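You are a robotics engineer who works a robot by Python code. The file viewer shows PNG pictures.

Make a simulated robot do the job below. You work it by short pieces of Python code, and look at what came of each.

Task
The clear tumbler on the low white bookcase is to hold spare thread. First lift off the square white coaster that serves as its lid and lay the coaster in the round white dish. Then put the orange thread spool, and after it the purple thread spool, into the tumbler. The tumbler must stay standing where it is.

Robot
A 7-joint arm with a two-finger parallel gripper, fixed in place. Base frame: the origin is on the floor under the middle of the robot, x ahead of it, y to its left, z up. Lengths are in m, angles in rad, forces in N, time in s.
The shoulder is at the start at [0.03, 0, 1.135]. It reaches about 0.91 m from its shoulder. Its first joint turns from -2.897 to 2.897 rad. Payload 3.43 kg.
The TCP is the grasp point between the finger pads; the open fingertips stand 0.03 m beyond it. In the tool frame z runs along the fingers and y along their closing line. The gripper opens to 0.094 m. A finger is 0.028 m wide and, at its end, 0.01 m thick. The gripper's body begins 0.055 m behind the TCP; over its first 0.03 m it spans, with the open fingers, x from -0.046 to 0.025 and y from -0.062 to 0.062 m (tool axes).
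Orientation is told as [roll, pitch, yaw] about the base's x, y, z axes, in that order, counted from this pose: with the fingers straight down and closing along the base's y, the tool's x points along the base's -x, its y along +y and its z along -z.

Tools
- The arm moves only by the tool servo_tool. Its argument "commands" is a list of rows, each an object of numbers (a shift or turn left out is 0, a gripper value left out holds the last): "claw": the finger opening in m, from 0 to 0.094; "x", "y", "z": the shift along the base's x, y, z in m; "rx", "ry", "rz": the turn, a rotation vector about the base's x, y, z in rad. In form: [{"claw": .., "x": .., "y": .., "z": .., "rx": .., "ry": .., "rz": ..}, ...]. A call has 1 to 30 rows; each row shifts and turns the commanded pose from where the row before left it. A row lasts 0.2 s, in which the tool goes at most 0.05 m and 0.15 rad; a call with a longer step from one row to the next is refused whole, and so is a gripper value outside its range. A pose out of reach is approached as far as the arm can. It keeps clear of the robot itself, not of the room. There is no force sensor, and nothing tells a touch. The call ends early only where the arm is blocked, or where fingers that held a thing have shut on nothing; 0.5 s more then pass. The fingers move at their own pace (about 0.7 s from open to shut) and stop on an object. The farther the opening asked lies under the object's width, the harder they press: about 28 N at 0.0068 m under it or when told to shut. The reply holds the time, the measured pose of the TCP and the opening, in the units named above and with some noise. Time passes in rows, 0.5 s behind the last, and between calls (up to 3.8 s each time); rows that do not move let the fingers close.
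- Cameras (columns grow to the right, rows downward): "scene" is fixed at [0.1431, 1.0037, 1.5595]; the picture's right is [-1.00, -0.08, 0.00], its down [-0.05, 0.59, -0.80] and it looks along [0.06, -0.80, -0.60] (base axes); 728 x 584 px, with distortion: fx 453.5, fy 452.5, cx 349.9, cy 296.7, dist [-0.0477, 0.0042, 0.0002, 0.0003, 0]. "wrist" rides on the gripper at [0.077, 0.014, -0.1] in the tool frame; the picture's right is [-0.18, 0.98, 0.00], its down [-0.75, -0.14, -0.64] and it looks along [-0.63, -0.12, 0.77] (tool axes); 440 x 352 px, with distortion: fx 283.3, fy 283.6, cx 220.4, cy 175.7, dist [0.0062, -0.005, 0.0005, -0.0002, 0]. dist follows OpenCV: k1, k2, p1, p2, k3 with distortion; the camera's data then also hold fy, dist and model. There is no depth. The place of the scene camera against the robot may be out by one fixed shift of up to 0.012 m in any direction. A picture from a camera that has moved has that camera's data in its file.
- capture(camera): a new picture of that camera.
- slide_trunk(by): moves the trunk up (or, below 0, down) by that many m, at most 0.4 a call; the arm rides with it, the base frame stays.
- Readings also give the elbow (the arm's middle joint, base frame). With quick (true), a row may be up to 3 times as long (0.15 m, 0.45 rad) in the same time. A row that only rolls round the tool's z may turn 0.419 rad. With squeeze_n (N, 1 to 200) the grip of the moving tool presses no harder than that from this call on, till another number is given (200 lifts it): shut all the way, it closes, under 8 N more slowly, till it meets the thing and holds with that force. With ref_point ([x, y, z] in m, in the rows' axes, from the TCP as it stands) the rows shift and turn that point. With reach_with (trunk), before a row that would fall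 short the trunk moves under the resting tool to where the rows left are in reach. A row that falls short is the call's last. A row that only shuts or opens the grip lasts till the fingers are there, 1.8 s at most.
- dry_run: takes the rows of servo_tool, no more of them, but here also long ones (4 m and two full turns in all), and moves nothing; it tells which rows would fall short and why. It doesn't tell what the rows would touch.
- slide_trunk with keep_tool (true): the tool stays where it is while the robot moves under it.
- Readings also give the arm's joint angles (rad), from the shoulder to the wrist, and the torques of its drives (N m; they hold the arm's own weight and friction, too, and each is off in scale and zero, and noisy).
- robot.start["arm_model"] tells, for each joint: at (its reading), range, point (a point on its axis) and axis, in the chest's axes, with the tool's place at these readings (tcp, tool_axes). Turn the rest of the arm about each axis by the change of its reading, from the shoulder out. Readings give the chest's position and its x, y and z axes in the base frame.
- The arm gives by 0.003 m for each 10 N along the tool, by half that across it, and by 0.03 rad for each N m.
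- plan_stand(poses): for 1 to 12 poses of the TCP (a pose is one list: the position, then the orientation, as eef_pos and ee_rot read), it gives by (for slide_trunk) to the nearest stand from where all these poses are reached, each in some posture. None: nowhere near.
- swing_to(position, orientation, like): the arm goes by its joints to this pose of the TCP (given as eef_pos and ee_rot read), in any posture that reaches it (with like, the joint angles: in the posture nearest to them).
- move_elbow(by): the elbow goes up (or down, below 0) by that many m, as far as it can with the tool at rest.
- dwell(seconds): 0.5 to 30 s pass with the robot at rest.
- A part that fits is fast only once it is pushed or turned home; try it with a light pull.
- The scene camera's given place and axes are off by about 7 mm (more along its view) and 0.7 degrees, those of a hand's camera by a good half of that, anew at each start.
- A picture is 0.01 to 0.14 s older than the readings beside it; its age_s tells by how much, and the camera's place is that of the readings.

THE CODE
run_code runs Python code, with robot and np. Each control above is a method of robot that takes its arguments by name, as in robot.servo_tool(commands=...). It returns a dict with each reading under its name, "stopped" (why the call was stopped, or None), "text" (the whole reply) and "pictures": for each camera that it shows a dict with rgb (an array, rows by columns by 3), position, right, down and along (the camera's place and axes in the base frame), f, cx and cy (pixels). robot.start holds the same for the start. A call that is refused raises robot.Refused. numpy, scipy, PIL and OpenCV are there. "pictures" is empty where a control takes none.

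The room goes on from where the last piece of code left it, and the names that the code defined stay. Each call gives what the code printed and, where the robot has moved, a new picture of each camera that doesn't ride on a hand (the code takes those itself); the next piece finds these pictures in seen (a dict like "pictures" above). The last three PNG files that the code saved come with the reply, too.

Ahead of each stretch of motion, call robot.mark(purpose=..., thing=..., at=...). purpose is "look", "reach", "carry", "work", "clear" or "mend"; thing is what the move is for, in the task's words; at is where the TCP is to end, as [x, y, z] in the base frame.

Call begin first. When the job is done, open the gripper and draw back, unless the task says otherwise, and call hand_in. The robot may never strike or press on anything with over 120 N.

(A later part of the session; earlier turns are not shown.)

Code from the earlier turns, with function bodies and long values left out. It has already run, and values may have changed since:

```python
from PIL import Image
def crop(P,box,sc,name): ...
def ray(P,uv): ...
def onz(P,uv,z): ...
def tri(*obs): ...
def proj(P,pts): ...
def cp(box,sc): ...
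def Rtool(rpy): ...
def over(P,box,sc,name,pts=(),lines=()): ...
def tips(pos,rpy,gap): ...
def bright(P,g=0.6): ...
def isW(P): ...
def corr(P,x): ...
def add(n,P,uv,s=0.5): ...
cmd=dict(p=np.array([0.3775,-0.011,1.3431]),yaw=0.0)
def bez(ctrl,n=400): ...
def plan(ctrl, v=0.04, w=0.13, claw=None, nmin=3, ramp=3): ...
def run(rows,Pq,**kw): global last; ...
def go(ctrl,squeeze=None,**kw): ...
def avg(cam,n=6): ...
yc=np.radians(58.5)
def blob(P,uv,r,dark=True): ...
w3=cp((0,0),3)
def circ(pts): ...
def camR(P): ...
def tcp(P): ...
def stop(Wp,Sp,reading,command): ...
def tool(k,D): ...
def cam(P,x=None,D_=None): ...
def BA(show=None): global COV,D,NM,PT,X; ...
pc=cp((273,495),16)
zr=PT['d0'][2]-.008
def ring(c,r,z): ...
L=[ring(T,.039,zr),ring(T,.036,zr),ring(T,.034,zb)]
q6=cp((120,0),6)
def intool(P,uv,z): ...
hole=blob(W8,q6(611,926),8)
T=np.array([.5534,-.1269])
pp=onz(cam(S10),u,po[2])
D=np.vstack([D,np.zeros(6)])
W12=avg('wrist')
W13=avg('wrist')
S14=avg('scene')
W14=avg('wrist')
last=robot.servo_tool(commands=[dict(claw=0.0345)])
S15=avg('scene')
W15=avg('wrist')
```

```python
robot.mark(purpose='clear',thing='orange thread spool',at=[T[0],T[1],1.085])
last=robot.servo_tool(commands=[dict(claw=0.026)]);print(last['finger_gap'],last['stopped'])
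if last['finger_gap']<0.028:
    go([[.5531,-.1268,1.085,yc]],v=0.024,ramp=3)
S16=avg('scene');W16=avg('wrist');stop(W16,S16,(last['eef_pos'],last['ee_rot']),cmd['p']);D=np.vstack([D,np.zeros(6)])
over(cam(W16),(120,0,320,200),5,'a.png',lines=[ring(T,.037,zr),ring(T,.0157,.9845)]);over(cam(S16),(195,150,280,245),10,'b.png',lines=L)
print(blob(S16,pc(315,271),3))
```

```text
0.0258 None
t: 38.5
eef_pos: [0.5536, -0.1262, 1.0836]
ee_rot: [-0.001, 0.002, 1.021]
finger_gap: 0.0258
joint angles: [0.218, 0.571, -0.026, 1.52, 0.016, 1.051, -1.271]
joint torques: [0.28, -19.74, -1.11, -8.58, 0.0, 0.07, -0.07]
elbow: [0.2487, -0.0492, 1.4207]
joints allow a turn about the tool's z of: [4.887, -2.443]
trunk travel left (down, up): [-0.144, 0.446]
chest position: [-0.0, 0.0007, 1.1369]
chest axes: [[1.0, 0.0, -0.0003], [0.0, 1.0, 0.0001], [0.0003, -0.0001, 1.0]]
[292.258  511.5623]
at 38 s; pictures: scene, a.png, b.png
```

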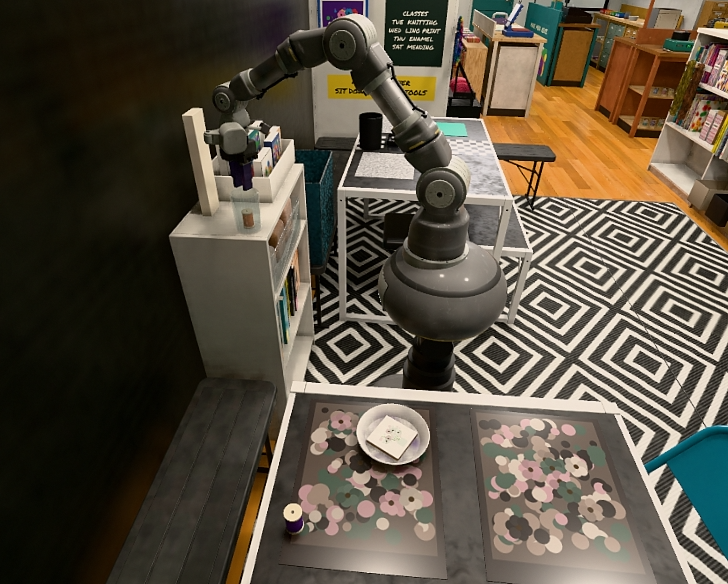

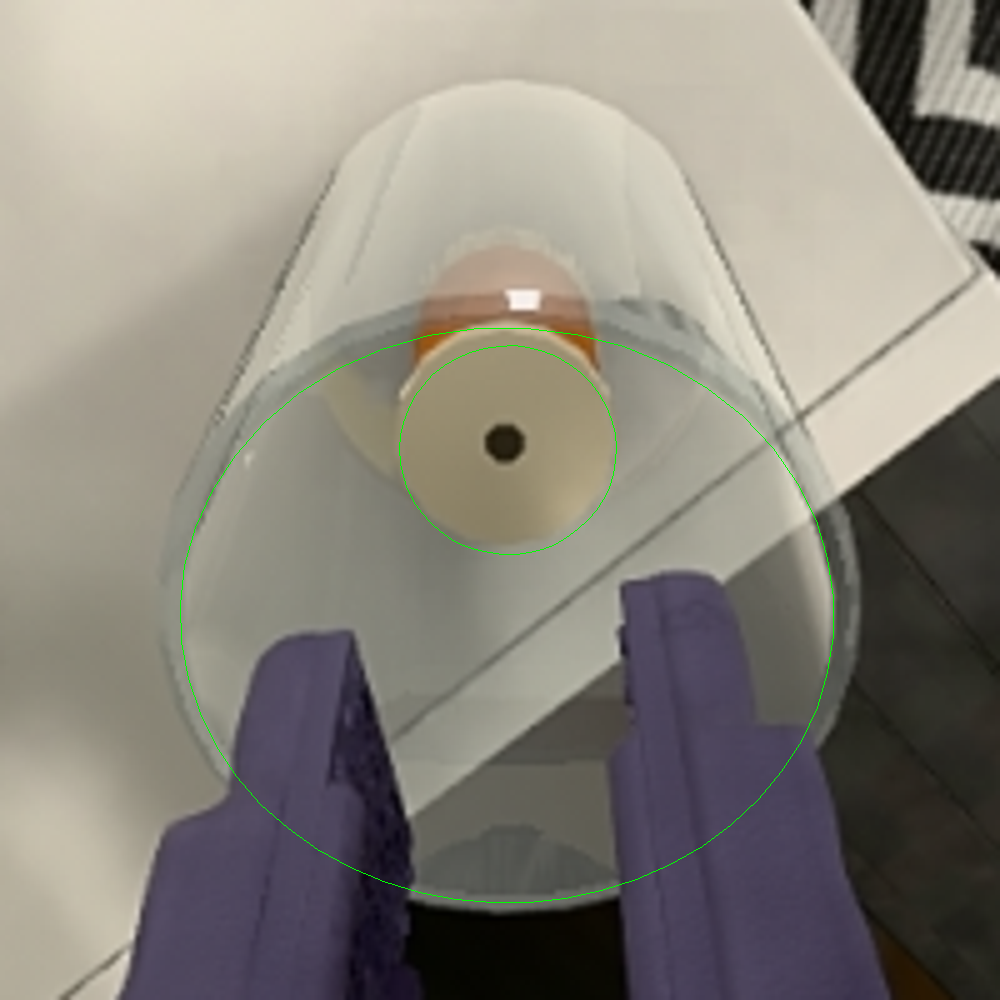

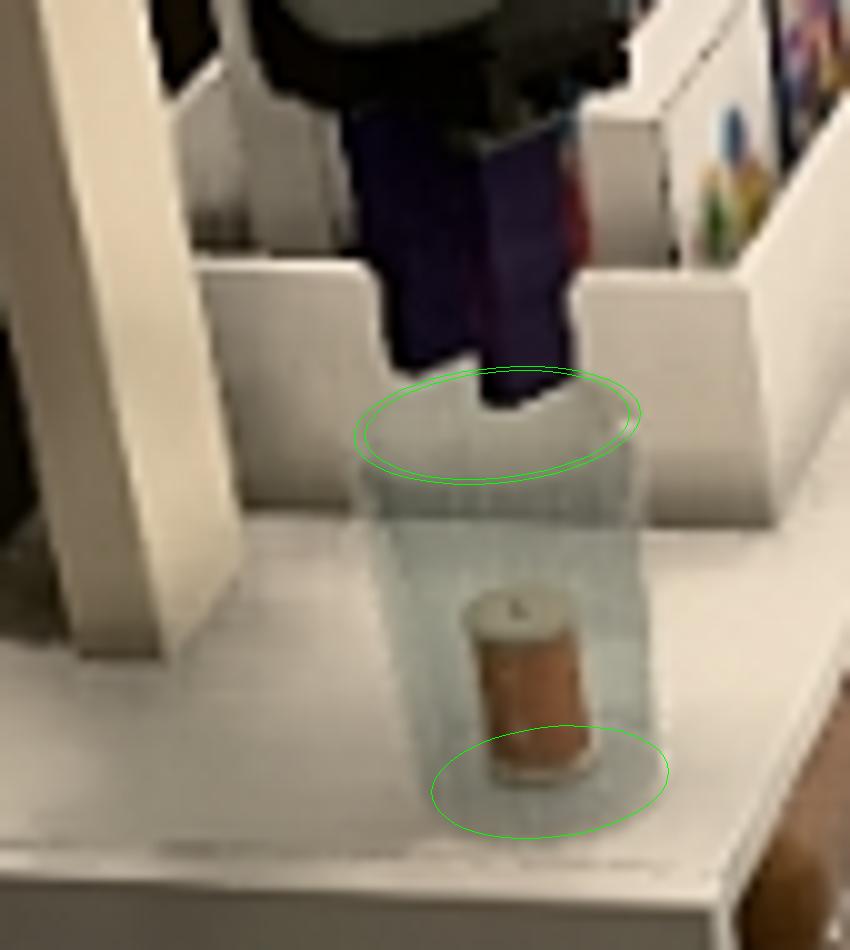

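```python
robot.mark(purpose='reach',thing='purple thread spool',at=[pp[0],pp[1],0.8235])
rows,Pq=plan([[.5531,-.1268,1.135,yc],[.53,0.02,1.14,yc],[.38,.45,1.02,yc],[pp[0],pp[1],.93,yc],[pp[0],pp[1],.86,yc]],v=0.045,ramp=4)
rows[5]['claw']=0.056
run(rows,Pq)
S17=avg('scene');W17=avg('wrist');stop(W17,S17,(last['eef_pos'],last['ee_rot']),cmd['p']);D=np.vstack([D,np.zeros(6)])
over(cam(W17),(0,0,440,352),3,'a.png',lines=[ring(pp,.0157,pp[2]),ring(pp,.0157,.7525)]);over(cam(S17),(195,150,280,245),10,'b.png',lines=L)
```

```text
t: 43.7
eef_pos: [0.2888, 0.6289, 0.858]
ee_rot: [0.0, 0.0, 1.02]
finger_gap: 0.0556
joint angles: [-1.141, 1.349, 0.117, 0.695, -0.127, 1.103, 0.206]
joint torques: [0.37, -27.61, -0.03, -8.65, 0.0, -0.13, -0.03]
elbow: [0.1774, 0.3317, 1.178]
joints allow a turn about the tool's z of: [2.967, -3.316]
trunk travel left (down, up): [-0.144, 0.446]
chest position: [-0.0001, 0.0011, 1.1375]
chest axes: [[1.0, 0.0, -0.0002], [0.0, 1.0, -0.0003], [0.0002, 0.0003, 1.0]]
at 44 s; pictures: scene, a.png, b.png
```

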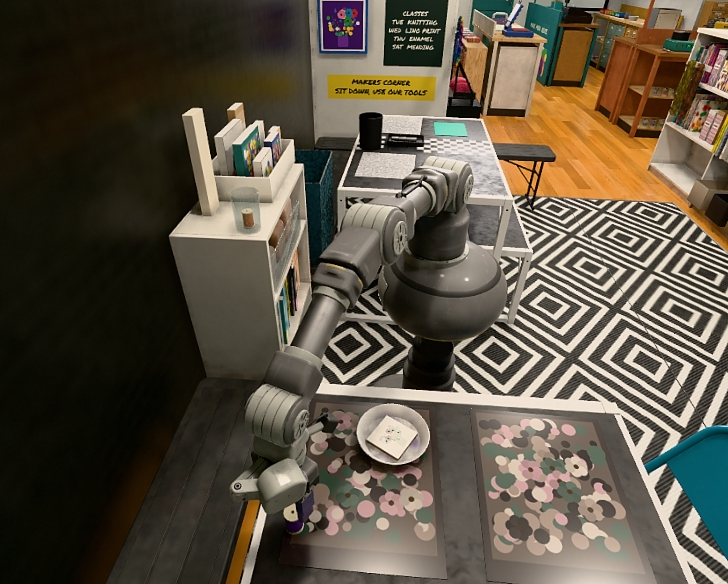

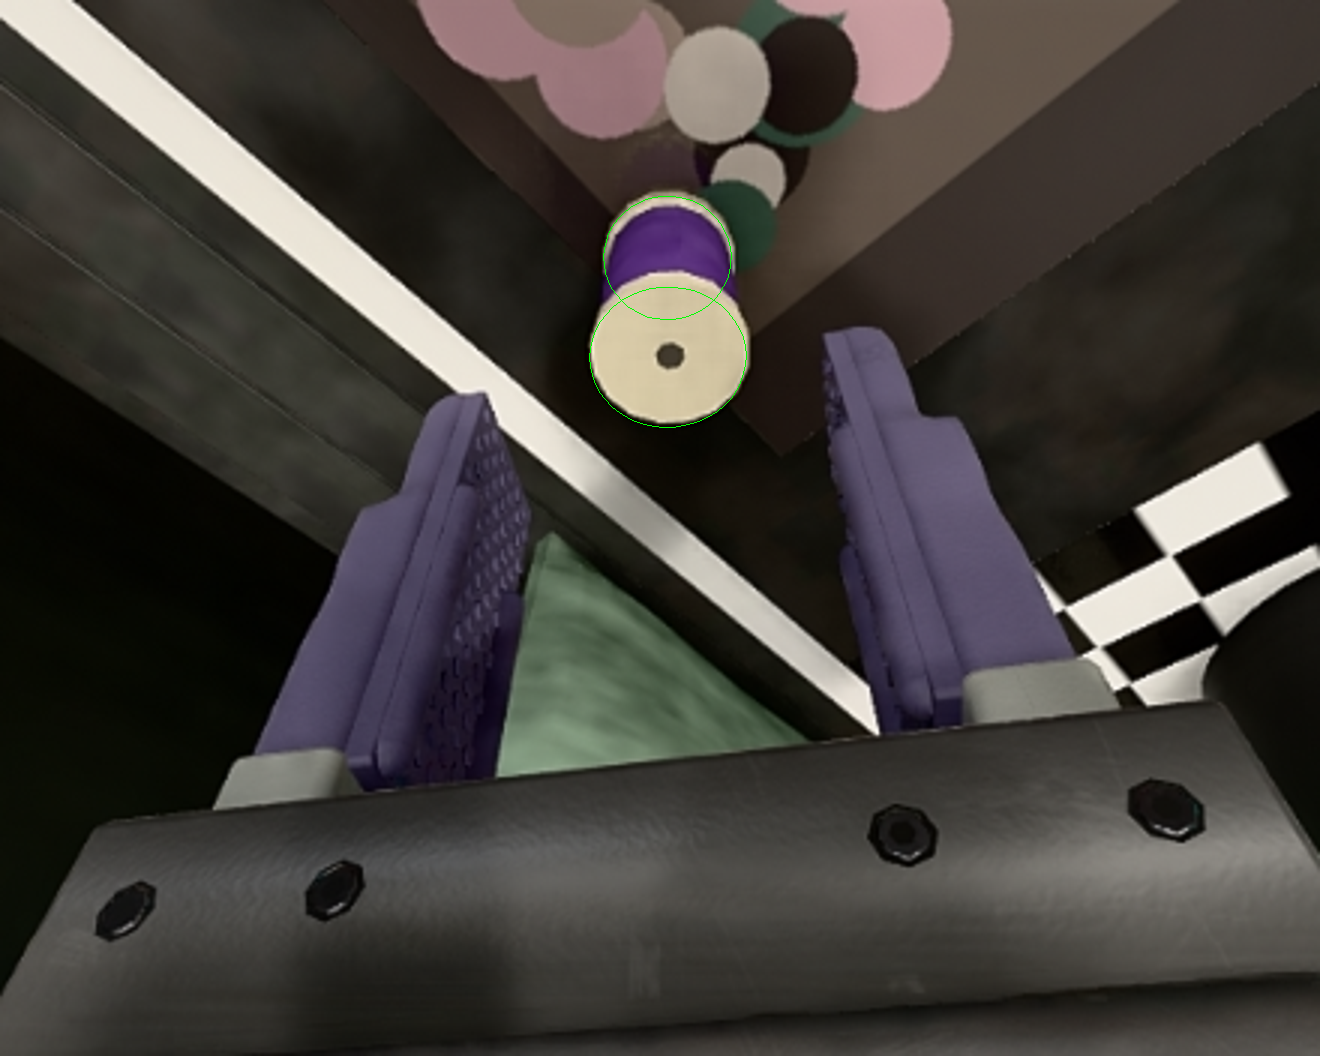

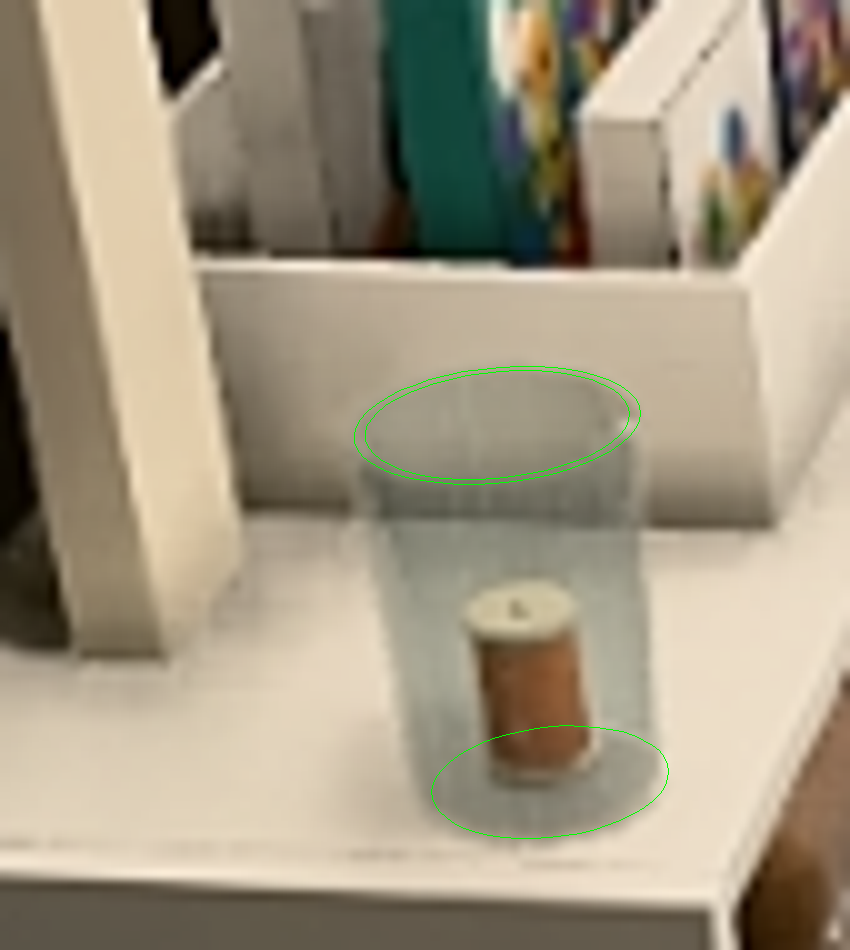

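```python
pp2,e=tri((cam(S16),blob(S16,pc(315,271),3)),(cam(W17),blob(W17,w3(670,355),7)));print(pp2,e)
robot.mark(purpose='reach',thing='purple thread spool',at=[pp2[0],pp2[1],0.8235])
rows,Pq=plan([[pp2[0],pp2[1],0.8235,yc]],v=0.02);rows+=[dict(claw=0.0)]
run(rows,Pq,squeeze_n=12)
Wg2=avg('wrist',2);hg=blob(Wg2,q6(611,926),8);print(hg,hole)
if 0.027<last['finger_gap']<0.035 and np.linalg.norm(hg-hole)<8:
    robot.mark(purpose='carry',thing='purple thread spool',at=[T[0],T[1],1.056])
    rows,Pq=plan([[pp2[0],pp2[1],0.93,yc],[0.38,0.44,1.08,yc],[0.52,0.04,1.19,yc],[.5531,-.1270,1.195,yc],[.5531,-.1270,1.132,yc]],v=0.043,ramp=4)
    run(rows,Pq)
    S18=avg('scene');W18=avg('wrist');print(tcp(W18));stop(W18,S18,(last['eef_pos'],last['ee_rot']),cmd['p']);D=np.vstack([D,np.zeros(6)])
    p,R=tool(W18['k'],D)
    over(cam(W18),(120,0,320,200),6,'a.png',lines=[ring(p,.037,zr),ring(p,.0157,.9845)]);over(cam(S18),(195,140,280,245),10,'b.png',lines=L)
else: crop(Wg2,(0,0,440,352),3,'a.png')
```

```text
[0.2877 0.6283 0.8023] [0.0004991358788422589, 0.0004991358788422932]
t: 47.1
eef_pos: [0.2891, 0.6293, 0.8221]
ee_rot: [0.0, 0.002, 1.02]
finger_gap: 0.0307
joint angles: [-1.145, 1.428, 0.115, 0.637, -0.129, 1.084, 0.202]
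joint torques: [0.38, -27.02, -0.05, -8.58, 0.06, -0.06, -0.12]
elbow: [0.1766, 0.3332, 1.152]
joints allow a turn about the tool's z of: [2.967, -3.316]
trunk travel left (down, up): [-0.144, 0.446]
chest position: [-0.0001, 0.0011, 1.1375]
chest axes: [[1.0, 0.0, -0.0002], [0.0, 1.0, -0.0003], [0.0002, 0.0003, 1.0]]
[221.7132 154.266 ] [221.3752 153.8285]
t: 52.7
eef_pos: [0.5537, -0.1276, 1.1319]
ee_rot: [0.001, 0.002, 1.021]
finger_gap: 0.0303
joint angles: [0.178, 0.527, -0.089, 1.447, 0.047, 1.169, -1.293]
joint torques: [0.55, -19.36, -1.3, -8.48, -0.01, -0.08, -0.01]
elbow: [0.2442, -0.0392, 1.4283]
joints allow a turn about the tool's z of: [4.887, -2.443]
trunk travel left (down, up): [-0.144, 0.446]
chest position: [-0.0, 0.0007, 1.1369]
chest axes: [[1.0, 0.0, -0.0003], [0.0, 1.0, 0.0001], [0.0003, -0.0001, 1.0]]
(array([ 0.5533, -0.13  ,  1.1303]), array([0.0006, 0.0023, 1.02  ]))
at 53 s; pictures: scene, a.png, b.png
```

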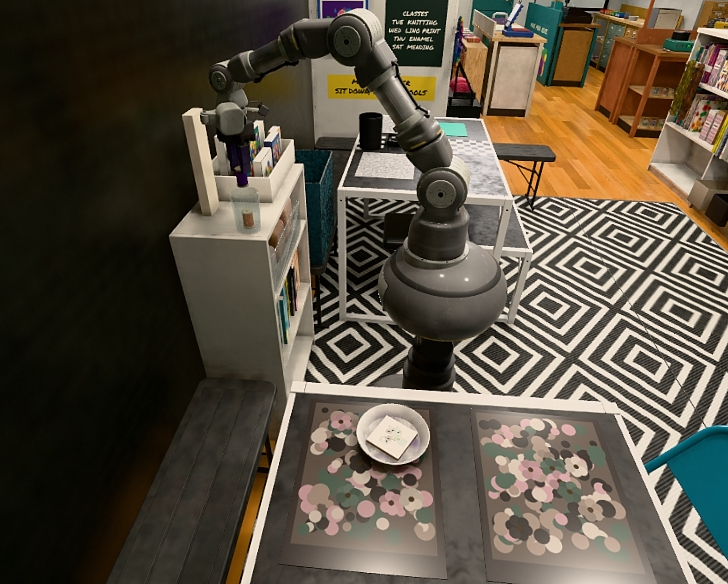

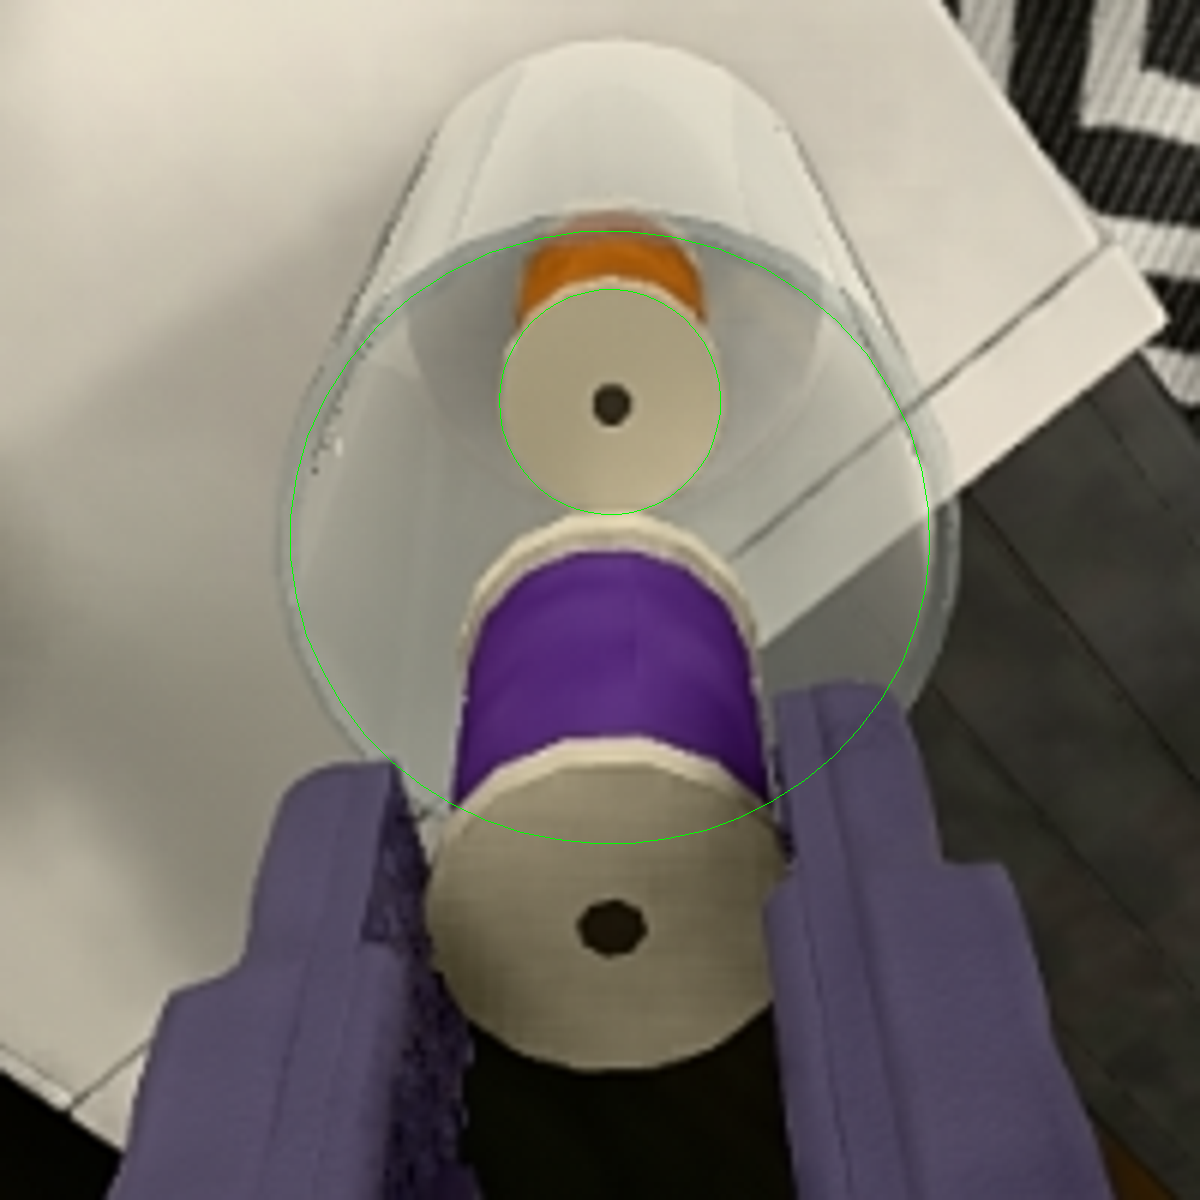

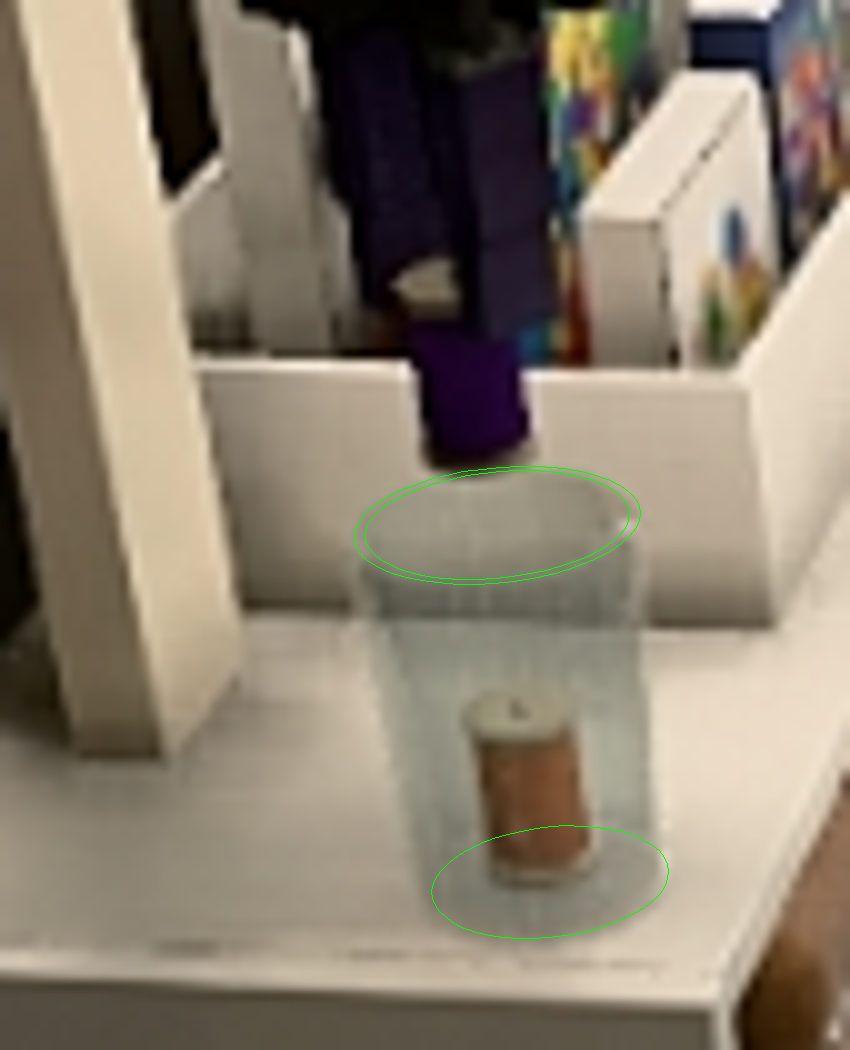

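```python
robot.mark(purpose='carry',thing='purple thread spool',at=[T[0],T[1],1.0557])
go([[.5531,-.1267,1.0557,yc]],v=0.02,ramp=4)
if not last['stopped']:
    robot.mark(purpose='clear',thing='purple thread spool',at=[T[0],T[1],1.0557])
    last=robot.servo_tool(commands=[dict(claw=0.036)]);print(last['finger_gap'],last['stopped'])
S19=avg('scene');W19=avg('wrist')
crop(W19,(100,30,350,270),4,'a.png');over(cam(S19),(195,150,280,245),10,'b.png',lines=L)
```

```text
t: 54.5
eef_pos: [0.5533, -0.1276, 1.0546]
ee_rot: [0.001, 0.002, 1.021]
finger_gap: 0.0303
joint angles: [0.185, 0.607, -0.077, 1.552, 0.051, 0.984, -1.297]
joint torques: [0.58, -20.04, -1.03, -8.14, 0.01, -0.06, -0.06]
elbow: [0.2653, -0.0465, 1.4122]
joints allow a turn about the tool's z of: [4.887, -2.443]
trunk travel left (down, up): [-0.144, 0.446]
chest position: [-0.0, 0.0007, 1.1369]
chest axes: [[1.0, 0.0, -0.0003], [0.0, 1.0, 0.0001], [0.0003, -0.0001, 1.0]]
0.0363 None
at 55 s; pictures: scene, a.png, b.png
```

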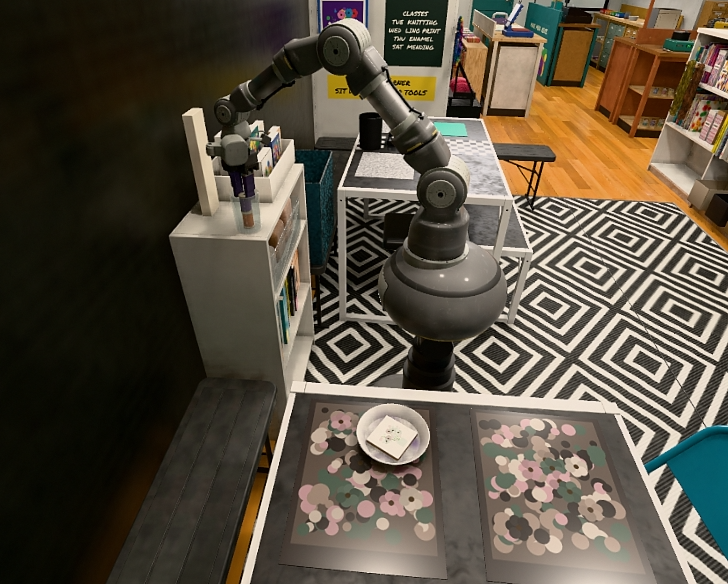

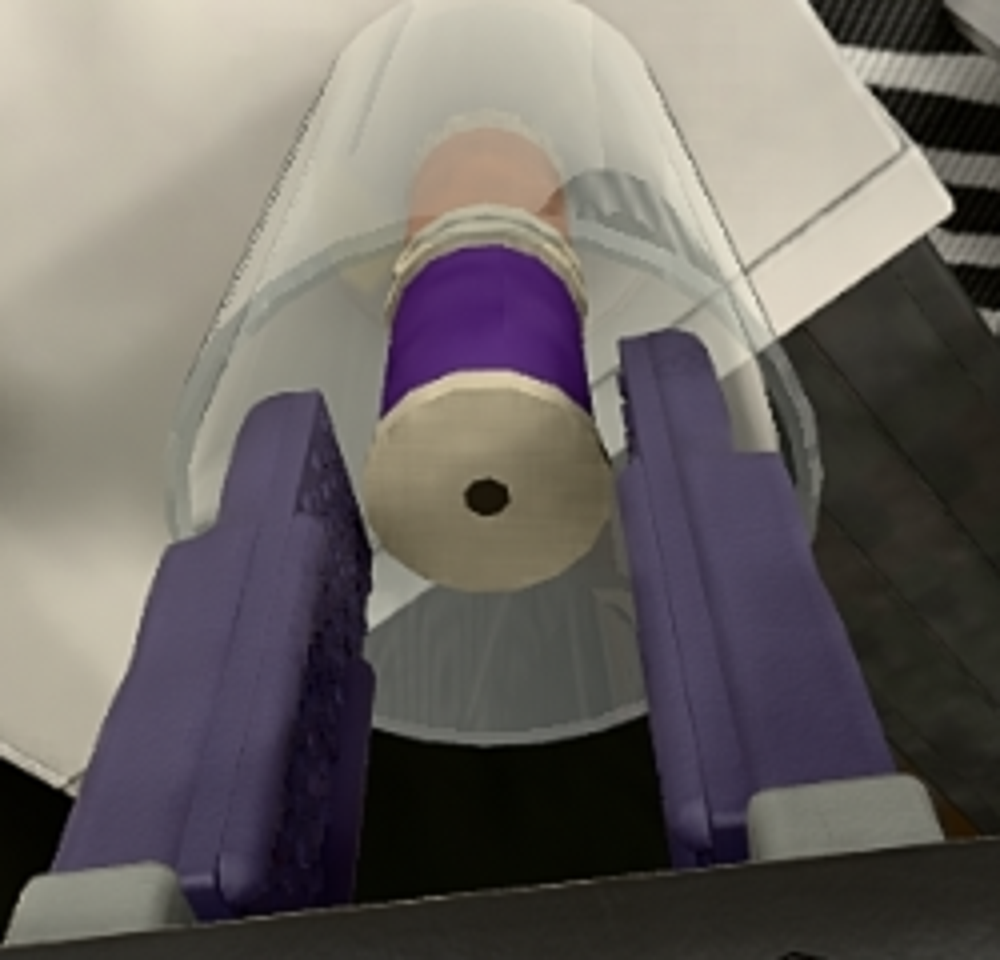

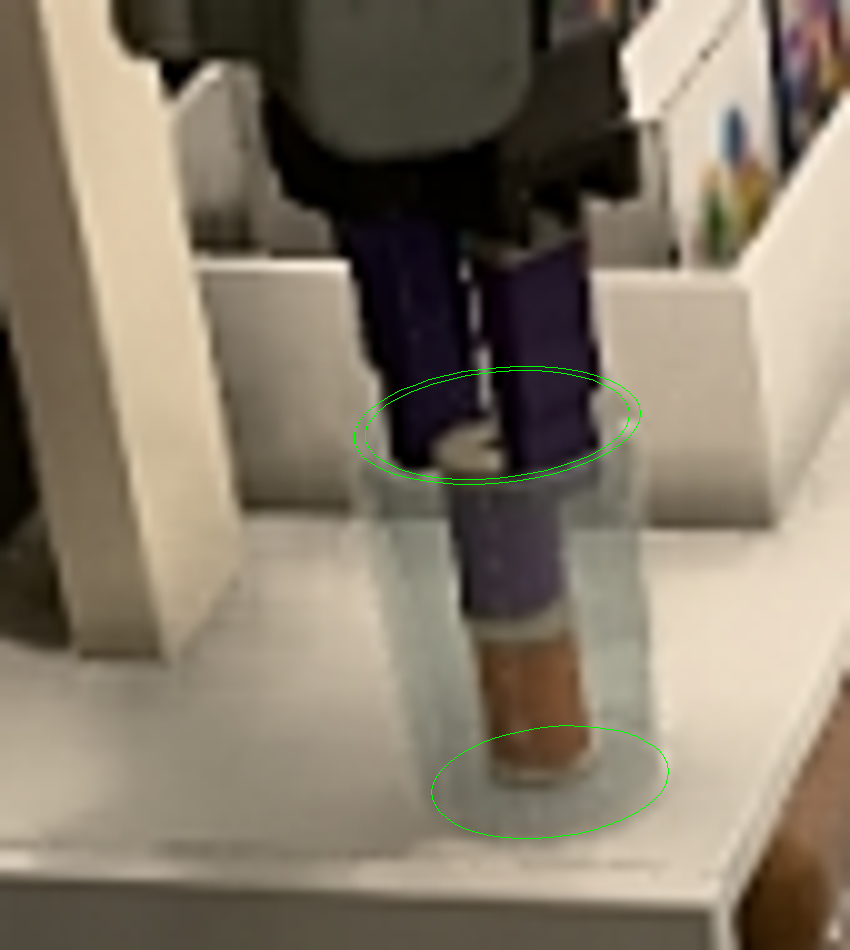

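```python
robot.mark(purpose='clear',thing='purple thread spool',at=[0.49,-0.11,1.23])
rows,Pq=plan([[.5531,-.1267,1.08,yc],[.5531,-.1267,1.10,yc],[.5531,-.1267,1.13,yc],[.545,-.125,1.18,yc],[.49,-.11,1.23,yc]],v=0.03,ramp=4)
i=int(np.argmax(Pq[:,2]>1.12));rows[i]['claw']=0.094;print(i,Pq[:7])
run(rows,Pq)
S20=avg('scene');W20=avg('wrist')
crop(W20,(0,0,440,352),2,'c.png');over(cam(S20),(195,150,280,245),10,'b.png',lines=L);crop(S20,(345,392,441,476),9,'a.png')
```

```text
4 [[ 0.5531 -0.1267  1.0557  1.021 ]
 [ 0.5531 -0.1267  1.0627  1.021 ]
 [ 0.5531 -0.1267  1.0768  1.021 ]
 [ 0.5531 -0.1267  1.0978  1.021 ]
 [ 0.5522 -0.1265  1.1259  1.021 ]
 [ 0.548  -0.1256  1.1536  1.021 ]
 [ 0.5361 -0.1225  1.1787  1.021 ]]
t: 57.7
eef_pos: [0.4912, -0.1092, 1.2294]
ee_rot: [-0.003, 0.001, 1.022]
finger_gap: 0.0942
joint angles: [0.176, 0.281, -0.073, 1.529, 0.021, 1.33, -1.271]
joint torques: [0.14, -15.69, -0.94, -8.9, -0.02, 0.08, -0.06]
elbow: [0.1653, -0.0255, 1.4744]
joints allow a turn about the tool's z of: [5.061, -1.745]
trunk travel left (down, up): [-0.144, 0.446]
chest position: [-0.0001, 0.0008, 1.1369]
chest axes: [[1.0, 0.0, -0.0001], [0.0, 1.0, 0.0], [0.0001, 0.0, 1.0]]
at 58 s; pictures: scene, c.png, b.png, a.png
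```

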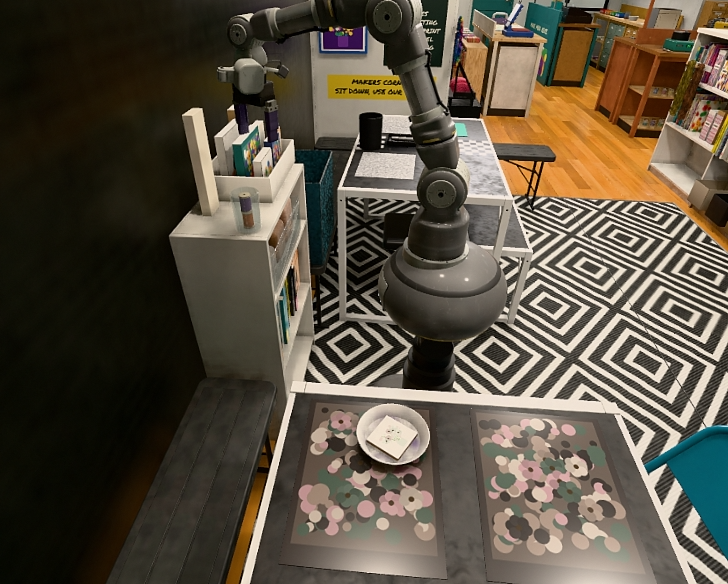

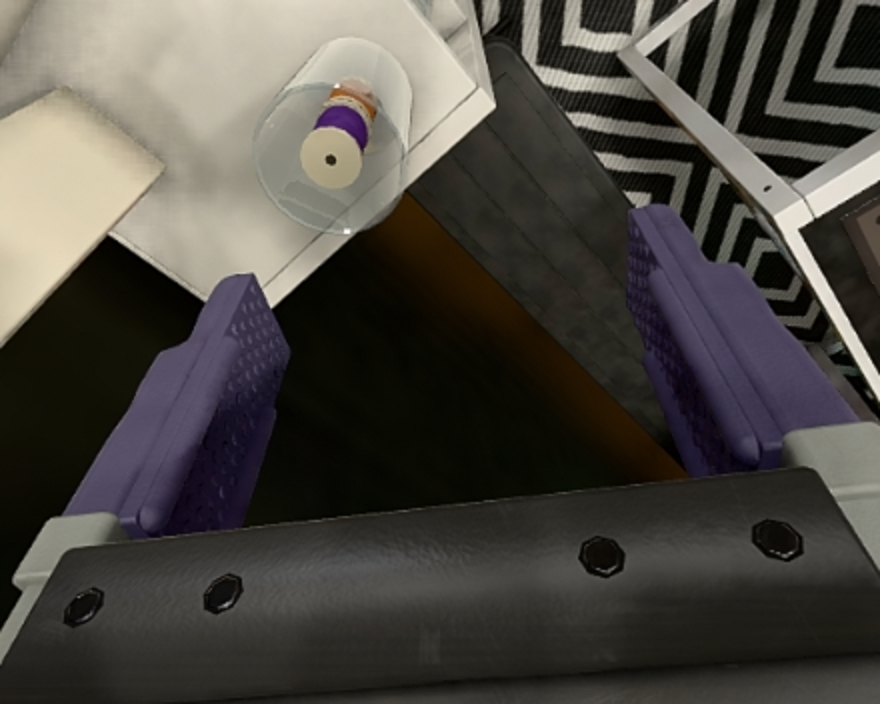

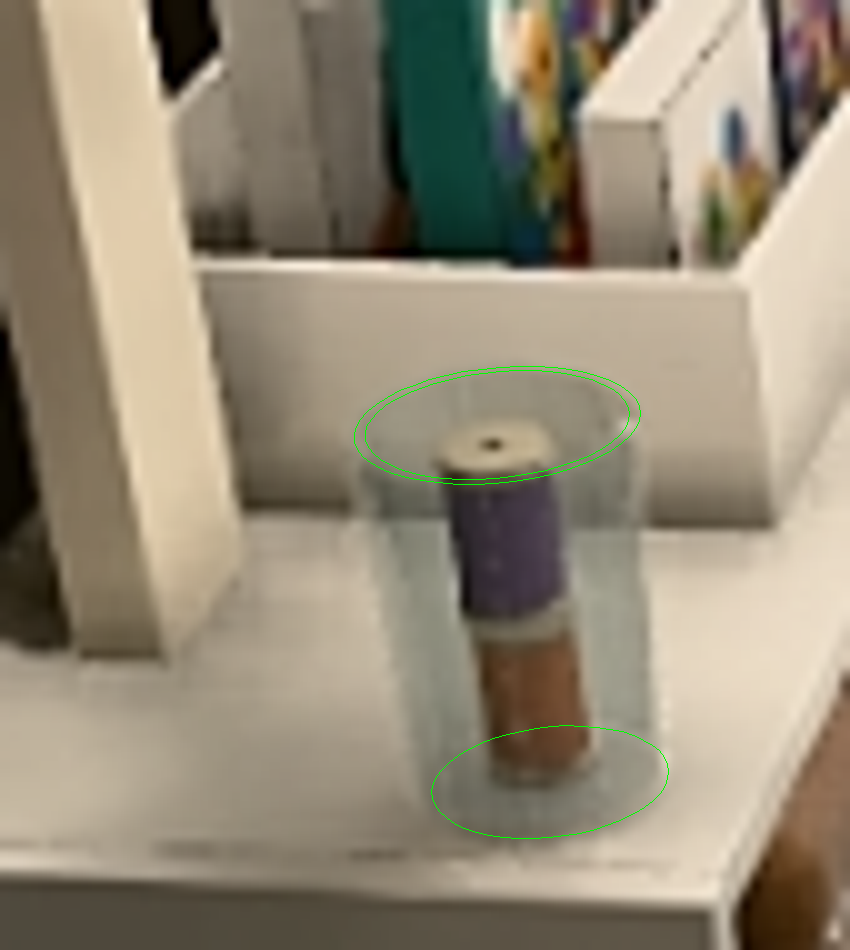

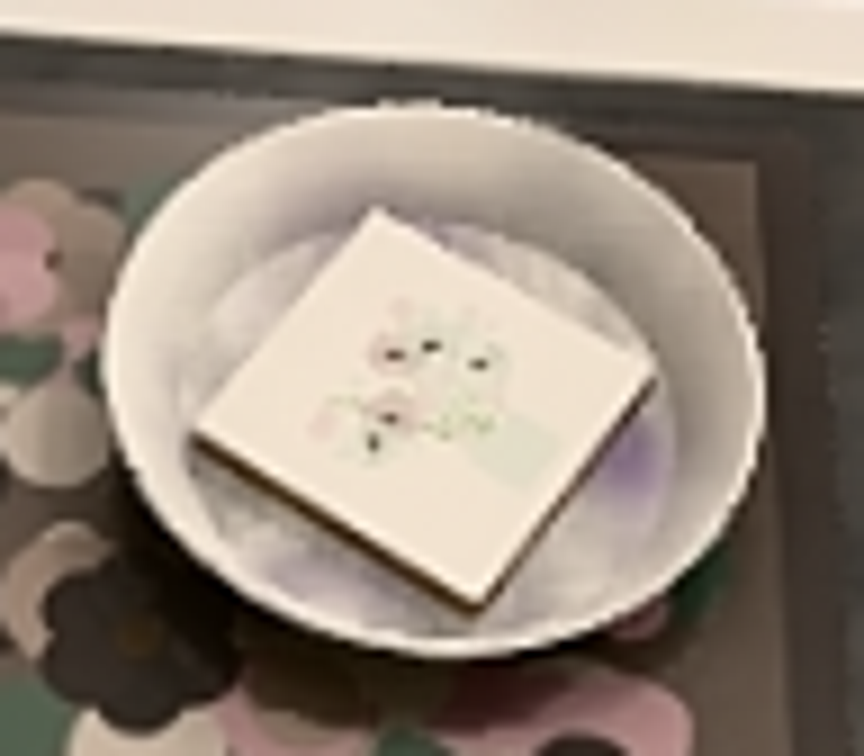

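Request:
hand_in()

```text
Handed in.
```

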